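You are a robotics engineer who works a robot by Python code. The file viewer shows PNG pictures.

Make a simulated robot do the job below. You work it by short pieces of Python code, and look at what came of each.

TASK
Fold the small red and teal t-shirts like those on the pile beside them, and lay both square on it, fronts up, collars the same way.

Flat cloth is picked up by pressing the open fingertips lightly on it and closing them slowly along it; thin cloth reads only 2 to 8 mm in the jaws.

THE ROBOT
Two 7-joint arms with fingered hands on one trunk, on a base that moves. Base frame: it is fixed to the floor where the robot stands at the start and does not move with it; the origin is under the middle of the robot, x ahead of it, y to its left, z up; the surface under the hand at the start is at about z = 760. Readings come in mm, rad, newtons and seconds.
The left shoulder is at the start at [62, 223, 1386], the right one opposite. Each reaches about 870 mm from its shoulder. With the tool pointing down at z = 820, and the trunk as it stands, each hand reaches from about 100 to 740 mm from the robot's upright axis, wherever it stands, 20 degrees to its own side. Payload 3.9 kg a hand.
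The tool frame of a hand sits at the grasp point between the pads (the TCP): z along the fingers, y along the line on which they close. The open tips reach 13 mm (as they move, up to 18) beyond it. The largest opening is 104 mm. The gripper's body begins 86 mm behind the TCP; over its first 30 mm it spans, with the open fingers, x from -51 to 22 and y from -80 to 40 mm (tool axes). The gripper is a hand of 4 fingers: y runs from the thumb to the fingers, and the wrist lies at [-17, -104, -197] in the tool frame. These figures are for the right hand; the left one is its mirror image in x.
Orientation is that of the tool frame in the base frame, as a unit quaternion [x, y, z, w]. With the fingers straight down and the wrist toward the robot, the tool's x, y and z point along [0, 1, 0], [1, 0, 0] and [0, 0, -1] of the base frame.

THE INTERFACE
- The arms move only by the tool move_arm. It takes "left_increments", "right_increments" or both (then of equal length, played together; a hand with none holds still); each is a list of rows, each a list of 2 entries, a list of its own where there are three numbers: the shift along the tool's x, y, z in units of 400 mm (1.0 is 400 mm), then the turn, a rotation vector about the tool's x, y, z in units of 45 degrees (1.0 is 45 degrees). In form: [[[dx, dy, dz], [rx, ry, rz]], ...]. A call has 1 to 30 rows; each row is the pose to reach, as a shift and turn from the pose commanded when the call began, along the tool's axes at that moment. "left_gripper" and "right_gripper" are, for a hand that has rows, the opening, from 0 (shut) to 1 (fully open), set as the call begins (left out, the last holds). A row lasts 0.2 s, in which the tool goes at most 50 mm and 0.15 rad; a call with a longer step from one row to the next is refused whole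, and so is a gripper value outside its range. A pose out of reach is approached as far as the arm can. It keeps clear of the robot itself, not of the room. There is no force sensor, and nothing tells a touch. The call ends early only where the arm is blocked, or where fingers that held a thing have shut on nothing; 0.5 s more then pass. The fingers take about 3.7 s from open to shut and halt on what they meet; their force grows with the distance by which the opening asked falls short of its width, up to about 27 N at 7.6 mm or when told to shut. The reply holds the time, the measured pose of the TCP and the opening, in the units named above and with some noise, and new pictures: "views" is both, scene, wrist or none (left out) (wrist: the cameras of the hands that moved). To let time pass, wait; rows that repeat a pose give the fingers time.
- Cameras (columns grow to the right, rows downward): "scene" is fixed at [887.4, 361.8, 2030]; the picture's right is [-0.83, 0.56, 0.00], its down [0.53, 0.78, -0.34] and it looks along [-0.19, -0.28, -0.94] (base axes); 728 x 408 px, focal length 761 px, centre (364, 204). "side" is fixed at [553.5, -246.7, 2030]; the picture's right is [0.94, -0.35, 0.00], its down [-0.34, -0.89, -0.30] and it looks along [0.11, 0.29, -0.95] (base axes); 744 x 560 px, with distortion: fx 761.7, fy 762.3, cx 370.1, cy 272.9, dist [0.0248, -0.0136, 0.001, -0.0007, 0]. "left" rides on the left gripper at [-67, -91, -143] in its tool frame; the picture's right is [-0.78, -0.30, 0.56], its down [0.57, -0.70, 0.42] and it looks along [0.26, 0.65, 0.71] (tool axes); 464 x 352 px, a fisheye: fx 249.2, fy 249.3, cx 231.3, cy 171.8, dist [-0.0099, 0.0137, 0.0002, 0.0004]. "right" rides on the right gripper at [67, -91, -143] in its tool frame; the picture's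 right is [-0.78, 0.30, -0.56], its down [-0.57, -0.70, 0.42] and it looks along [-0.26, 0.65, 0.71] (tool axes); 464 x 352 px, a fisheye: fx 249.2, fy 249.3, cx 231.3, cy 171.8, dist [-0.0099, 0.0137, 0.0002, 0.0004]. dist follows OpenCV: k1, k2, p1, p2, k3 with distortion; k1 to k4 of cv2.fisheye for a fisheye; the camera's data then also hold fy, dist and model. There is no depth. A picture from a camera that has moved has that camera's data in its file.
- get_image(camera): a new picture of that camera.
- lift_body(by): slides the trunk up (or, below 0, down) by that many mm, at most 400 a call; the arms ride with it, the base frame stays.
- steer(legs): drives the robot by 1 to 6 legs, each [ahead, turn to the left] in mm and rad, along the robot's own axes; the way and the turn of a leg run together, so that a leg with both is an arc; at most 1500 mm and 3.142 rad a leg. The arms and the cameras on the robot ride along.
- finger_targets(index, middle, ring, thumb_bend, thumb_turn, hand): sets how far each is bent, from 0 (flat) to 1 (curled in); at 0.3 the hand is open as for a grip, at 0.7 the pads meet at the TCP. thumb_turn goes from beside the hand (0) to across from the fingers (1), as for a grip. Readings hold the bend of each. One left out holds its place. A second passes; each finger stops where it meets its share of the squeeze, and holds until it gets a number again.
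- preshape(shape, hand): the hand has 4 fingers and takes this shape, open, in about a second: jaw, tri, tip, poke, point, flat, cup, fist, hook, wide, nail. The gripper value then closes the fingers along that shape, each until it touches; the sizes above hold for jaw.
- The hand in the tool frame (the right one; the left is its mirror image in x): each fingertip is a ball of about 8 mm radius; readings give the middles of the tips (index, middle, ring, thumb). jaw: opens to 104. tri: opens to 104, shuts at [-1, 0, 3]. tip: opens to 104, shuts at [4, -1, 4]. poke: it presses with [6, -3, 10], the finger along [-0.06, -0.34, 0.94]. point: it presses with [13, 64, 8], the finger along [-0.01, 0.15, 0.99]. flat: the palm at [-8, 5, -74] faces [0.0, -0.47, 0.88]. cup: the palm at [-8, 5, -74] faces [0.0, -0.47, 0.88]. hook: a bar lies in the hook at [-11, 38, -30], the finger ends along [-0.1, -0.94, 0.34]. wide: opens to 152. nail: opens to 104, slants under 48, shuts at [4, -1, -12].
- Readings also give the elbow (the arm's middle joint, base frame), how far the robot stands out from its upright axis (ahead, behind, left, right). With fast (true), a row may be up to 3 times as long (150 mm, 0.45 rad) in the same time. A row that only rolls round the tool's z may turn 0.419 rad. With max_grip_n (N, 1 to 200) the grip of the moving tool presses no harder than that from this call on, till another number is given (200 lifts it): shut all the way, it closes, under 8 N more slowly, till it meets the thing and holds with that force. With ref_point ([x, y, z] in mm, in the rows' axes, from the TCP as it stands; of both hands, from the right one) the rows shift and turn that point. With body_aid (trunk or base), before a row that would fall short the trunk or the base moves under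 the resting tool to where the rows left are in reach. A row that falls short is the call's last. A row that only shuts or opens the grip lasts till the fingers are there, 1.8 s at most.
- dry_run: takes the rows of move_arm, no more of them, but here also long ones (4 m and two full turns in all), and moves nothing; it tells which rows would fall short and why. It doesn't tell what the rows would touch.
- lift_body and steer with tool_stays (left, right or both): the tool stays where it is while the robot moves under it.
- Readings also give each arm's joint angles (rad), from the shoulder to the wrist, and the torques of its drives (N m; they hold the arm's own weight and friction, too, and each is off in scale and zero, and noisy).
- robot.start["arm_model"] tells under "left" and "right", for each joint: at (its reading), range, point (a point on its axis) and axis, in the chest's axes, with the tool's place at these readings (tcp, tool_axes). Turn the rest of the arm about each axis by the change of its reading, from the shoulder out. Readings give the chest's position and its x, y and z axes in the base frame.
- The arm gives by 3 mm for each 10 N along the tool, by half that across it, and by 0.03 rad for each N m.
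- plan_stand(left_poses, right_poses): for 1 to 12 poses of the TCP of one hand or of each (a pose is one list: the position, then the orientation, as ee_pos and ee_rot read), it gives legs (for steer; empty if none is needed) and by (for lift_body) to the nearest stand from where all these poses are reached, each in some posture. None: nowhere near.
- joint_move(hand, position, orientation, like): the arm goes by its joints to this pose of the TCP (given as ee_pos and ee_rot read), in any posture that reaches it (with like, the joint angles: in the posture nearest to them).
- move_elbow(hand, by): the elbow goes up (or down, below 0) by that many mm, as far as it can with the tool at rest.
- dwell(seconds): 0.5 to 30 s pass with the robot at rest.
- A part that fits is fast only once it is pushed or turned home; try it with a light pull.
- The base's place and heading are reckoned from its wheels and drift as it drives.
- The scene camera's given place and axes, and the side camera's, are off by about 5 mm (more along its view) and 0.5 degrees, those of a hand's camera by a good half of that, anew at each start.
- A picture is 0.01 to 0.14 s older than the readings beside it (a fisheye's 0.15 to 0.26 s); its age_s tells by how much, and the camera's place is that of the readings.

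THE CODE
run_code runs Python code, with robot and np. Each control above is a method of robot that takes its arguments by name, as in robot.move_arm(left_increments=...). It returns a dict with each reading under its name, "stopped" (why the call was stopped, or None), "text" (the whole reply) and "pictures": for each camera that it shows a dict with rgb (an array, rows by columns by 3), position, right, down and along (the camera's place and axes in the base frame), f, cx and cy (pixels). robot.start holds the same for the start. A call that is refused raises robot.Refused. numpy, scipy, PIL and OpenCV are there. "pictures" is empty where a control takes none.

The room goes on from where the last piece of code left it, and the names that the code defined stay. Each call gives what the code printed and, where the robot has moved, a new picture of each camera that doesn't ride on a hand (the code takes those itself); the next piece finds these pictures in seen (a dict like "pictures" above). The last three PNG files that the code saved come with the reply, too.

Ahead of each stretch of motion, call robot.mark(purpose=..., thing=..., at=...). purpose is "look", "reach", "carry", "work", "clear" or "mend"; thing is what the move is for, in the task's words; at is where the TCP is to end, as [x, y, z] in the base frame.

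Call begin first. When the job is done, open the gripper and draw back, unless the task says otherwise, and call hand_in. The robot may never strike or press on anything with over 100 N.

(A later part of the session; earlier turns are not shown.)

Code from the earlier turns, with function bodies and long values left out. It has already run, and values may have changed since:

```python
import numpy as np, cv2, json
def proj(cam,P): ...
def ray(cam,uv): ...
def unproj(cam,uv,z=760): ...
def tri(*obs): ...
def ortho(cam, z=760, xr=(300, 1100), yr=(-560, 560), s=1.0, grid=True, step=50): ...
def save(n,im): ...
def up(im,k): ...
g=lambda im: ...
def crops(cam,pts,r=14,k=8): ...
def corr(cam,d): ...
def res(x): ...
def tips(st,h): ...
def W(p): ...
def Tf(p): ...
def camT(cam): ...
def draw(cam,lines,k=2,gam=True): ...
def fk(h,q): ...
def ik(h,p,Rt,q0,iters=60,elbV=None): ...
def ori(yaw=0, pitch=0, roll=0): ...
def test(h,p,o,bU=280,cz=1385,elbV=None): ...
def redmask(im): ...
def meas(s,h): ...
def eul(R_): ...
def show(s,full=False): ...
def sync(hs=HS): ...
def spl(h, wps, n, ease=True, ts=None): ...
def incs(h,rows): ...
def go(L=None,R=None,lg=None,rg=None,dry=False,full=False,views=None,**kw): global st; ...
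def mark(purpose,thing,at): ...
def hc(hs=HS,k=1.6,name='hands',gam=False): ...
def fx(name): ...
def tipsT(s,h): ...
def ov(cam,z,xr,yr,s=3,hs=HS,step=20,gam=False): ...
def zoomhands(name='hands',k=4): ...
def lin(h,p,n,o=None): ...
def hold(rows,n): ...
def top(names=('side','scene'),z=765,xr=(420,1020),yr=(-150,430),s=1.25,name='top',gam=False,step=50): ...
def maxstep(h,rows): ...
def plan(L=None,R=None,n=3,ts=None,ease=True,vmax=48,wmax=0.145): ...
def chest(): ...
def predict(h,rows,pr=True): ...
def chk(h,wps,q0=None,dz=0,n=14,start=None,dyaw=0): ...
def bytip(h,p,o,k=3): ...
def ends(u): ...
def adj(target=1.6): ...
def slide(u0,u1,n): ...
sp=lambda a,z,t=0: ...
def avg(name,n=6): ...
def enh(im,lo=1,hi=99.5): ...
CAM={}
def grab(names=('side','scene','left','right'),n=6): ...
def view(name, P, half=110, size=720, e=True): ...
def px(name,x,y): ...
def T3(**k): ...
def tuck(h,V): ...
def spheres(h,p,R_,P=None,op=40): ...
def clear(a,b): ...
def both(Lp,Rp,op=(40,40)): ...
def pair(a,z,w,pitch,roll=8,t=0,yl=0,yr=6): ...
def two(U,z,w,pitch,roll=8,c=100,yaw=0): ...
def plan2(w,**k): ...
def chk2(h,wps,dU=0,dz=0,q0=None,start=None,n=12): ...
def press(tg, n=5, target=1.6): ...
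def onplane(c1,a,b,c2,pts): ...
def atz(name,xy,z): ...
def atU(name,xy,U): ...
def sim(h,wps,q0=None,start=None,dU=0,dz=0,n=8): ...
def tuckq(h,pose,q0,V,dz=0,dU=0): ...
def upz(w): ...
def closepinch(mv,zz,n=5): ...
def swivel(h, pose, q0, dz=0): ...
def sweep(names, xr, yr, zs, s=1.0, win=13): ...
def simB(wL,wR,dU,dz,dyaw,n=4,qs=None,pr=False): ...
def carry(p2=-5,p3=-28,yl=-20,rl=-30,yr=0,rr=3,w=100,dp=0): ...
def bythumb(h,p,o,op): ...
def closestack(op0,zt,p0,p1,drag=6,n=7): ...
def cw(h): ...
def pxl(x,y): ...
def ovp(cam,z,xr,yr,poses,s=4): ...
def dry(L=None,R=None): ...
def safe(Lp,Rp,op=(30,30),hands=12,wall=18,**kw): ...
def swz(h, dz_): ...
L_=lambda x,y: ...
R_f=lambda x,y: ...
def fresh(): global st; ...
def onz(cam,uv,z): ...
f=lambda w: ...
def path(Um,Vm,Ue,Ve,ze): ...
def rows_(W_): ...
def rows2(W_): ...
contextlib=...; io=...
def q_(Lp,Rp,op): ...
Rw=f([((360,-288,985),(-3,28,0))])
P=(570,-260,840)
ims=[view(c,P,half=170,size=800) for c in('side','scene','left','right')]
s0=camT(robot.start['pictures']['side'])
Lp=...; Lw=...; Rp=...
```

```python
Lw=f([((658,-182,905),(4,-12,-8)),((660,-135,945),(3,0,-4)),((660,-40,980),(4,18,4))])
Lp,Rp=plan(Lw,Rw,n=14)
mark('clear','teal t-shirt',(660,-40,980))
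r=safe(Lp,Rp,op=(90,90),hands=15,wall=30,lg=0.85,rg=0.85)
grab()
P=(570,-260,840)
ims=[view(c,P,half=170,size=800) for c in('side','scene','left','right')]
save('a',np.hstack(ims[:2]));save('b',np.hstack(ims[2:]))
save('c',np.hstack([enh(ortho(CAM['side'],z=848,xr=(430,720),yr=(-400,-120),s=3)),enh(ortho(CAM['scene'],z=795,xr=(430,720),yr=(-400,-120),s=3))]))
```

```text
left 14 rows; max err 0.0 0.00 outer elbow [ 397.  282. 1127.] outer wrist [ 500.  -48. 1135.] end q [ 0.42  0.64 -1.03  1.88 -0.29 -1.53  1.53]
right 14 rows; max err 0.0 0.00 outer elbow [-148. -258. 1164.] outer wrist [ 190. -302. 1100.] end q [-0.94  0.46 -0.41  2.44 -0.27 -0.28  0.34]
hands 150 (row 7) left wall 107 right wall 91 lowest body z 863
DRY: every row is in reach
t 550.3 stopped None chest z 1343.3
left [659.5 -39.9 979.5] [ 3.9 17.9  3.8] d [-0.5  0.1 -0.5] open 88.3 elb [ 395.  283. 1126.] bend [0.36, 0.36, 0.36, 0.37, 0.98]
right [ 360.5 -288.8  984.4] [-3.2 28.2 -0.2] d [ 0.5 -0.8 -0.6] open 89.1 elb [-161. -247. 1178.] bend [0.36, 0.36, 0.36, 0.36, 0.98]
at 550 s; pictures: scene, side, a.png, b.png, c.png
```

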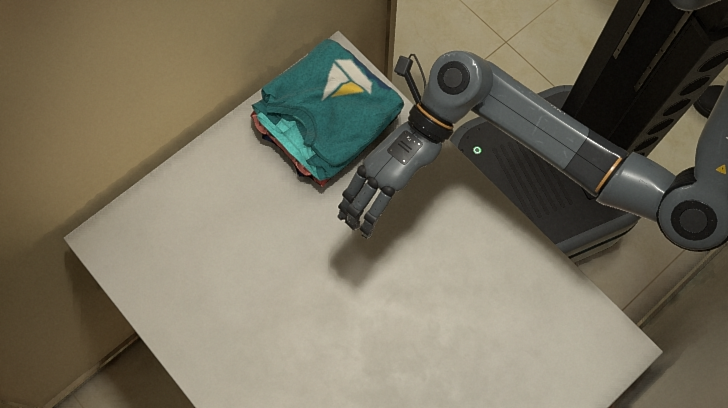

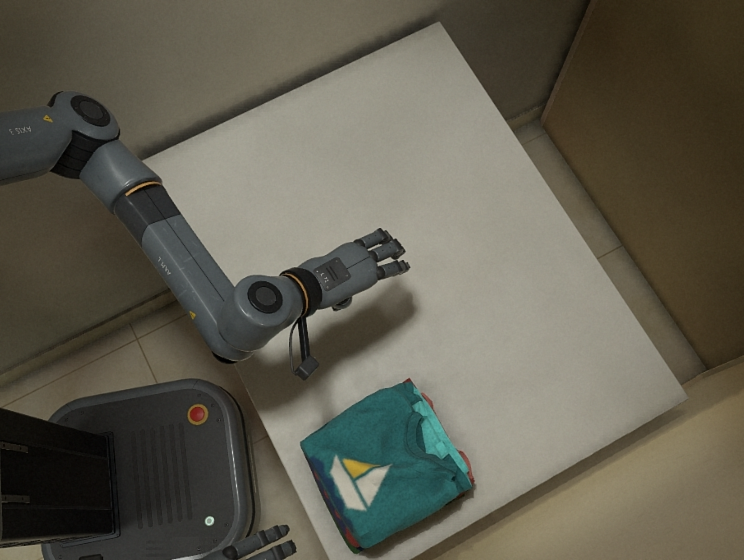

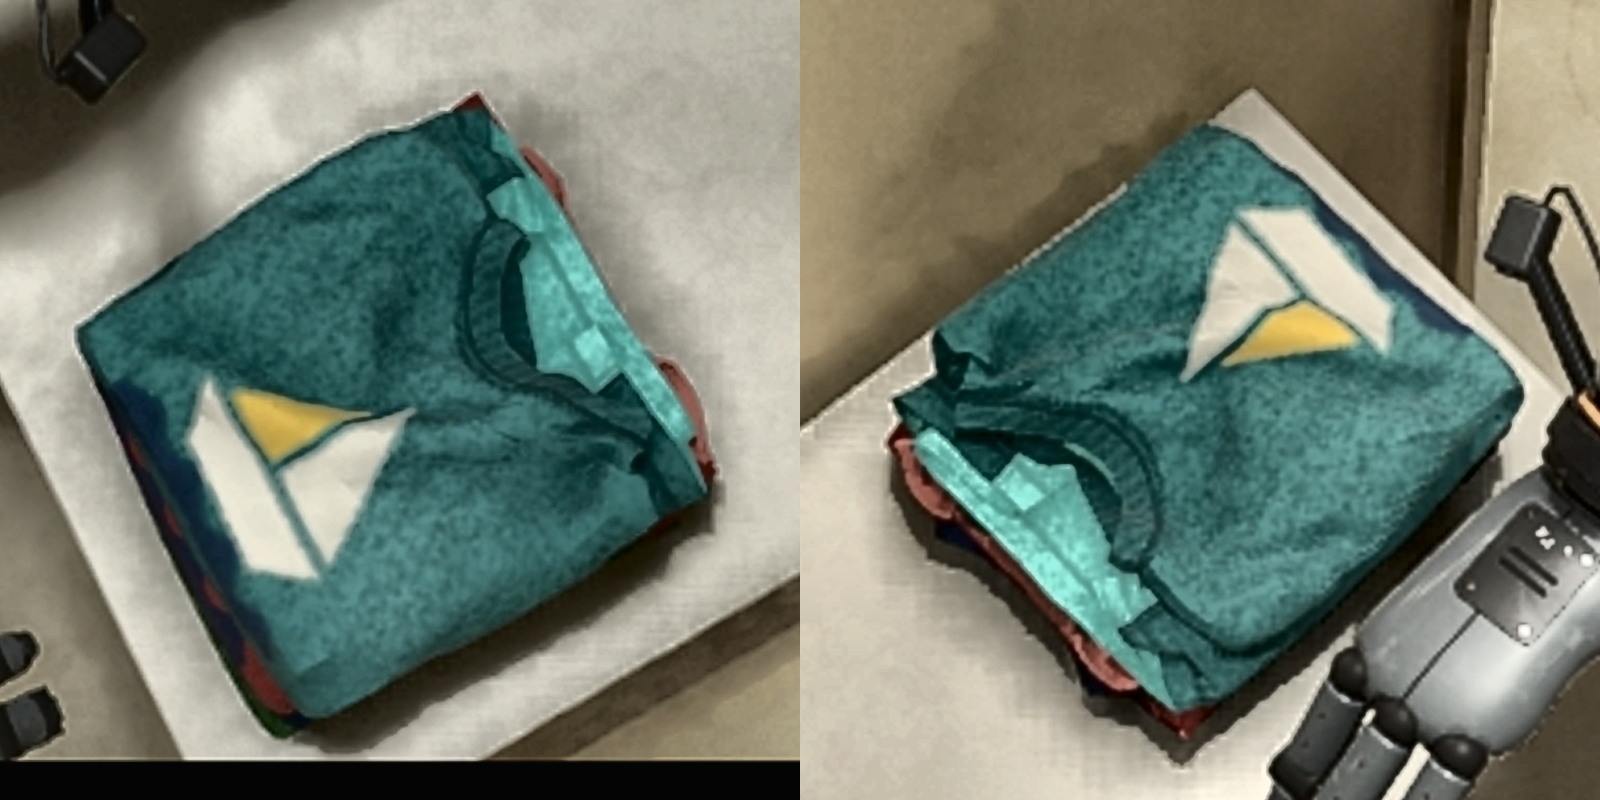

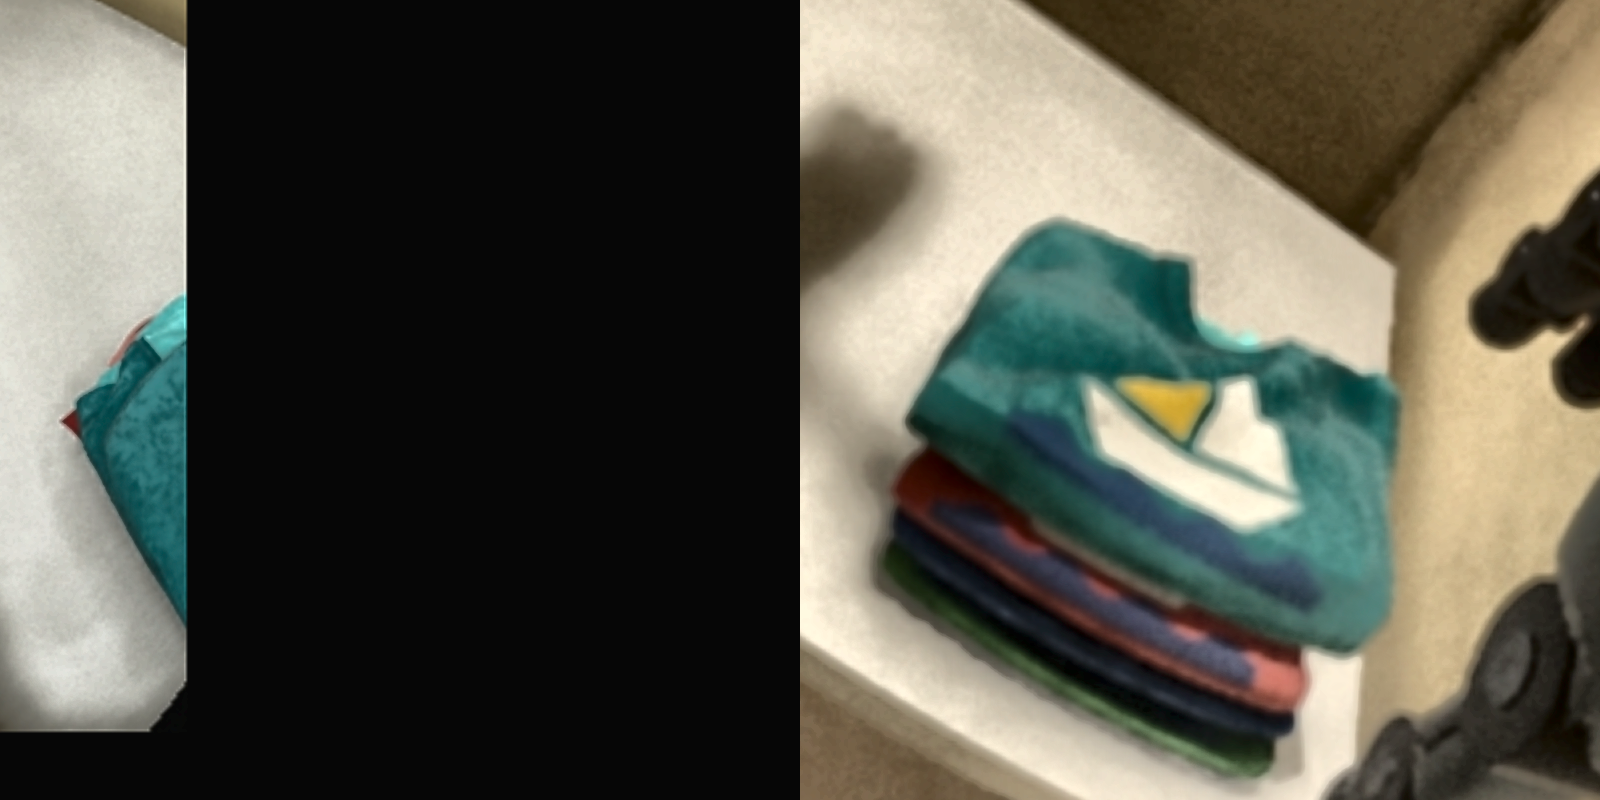

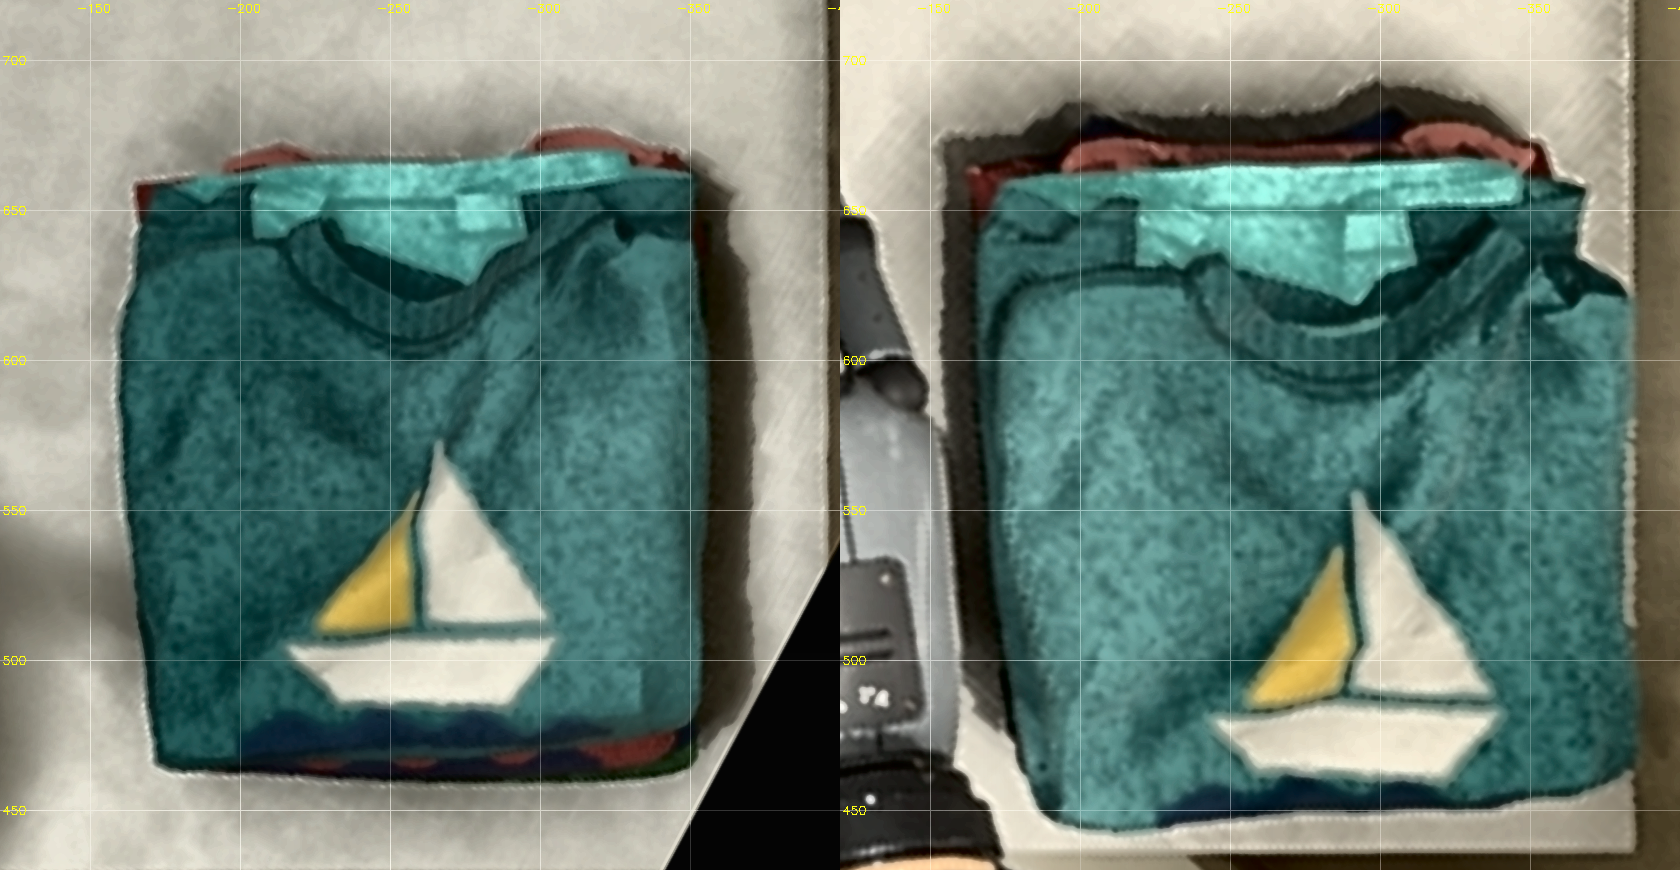

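Request:
hand_in()

```text
Handed in.
```

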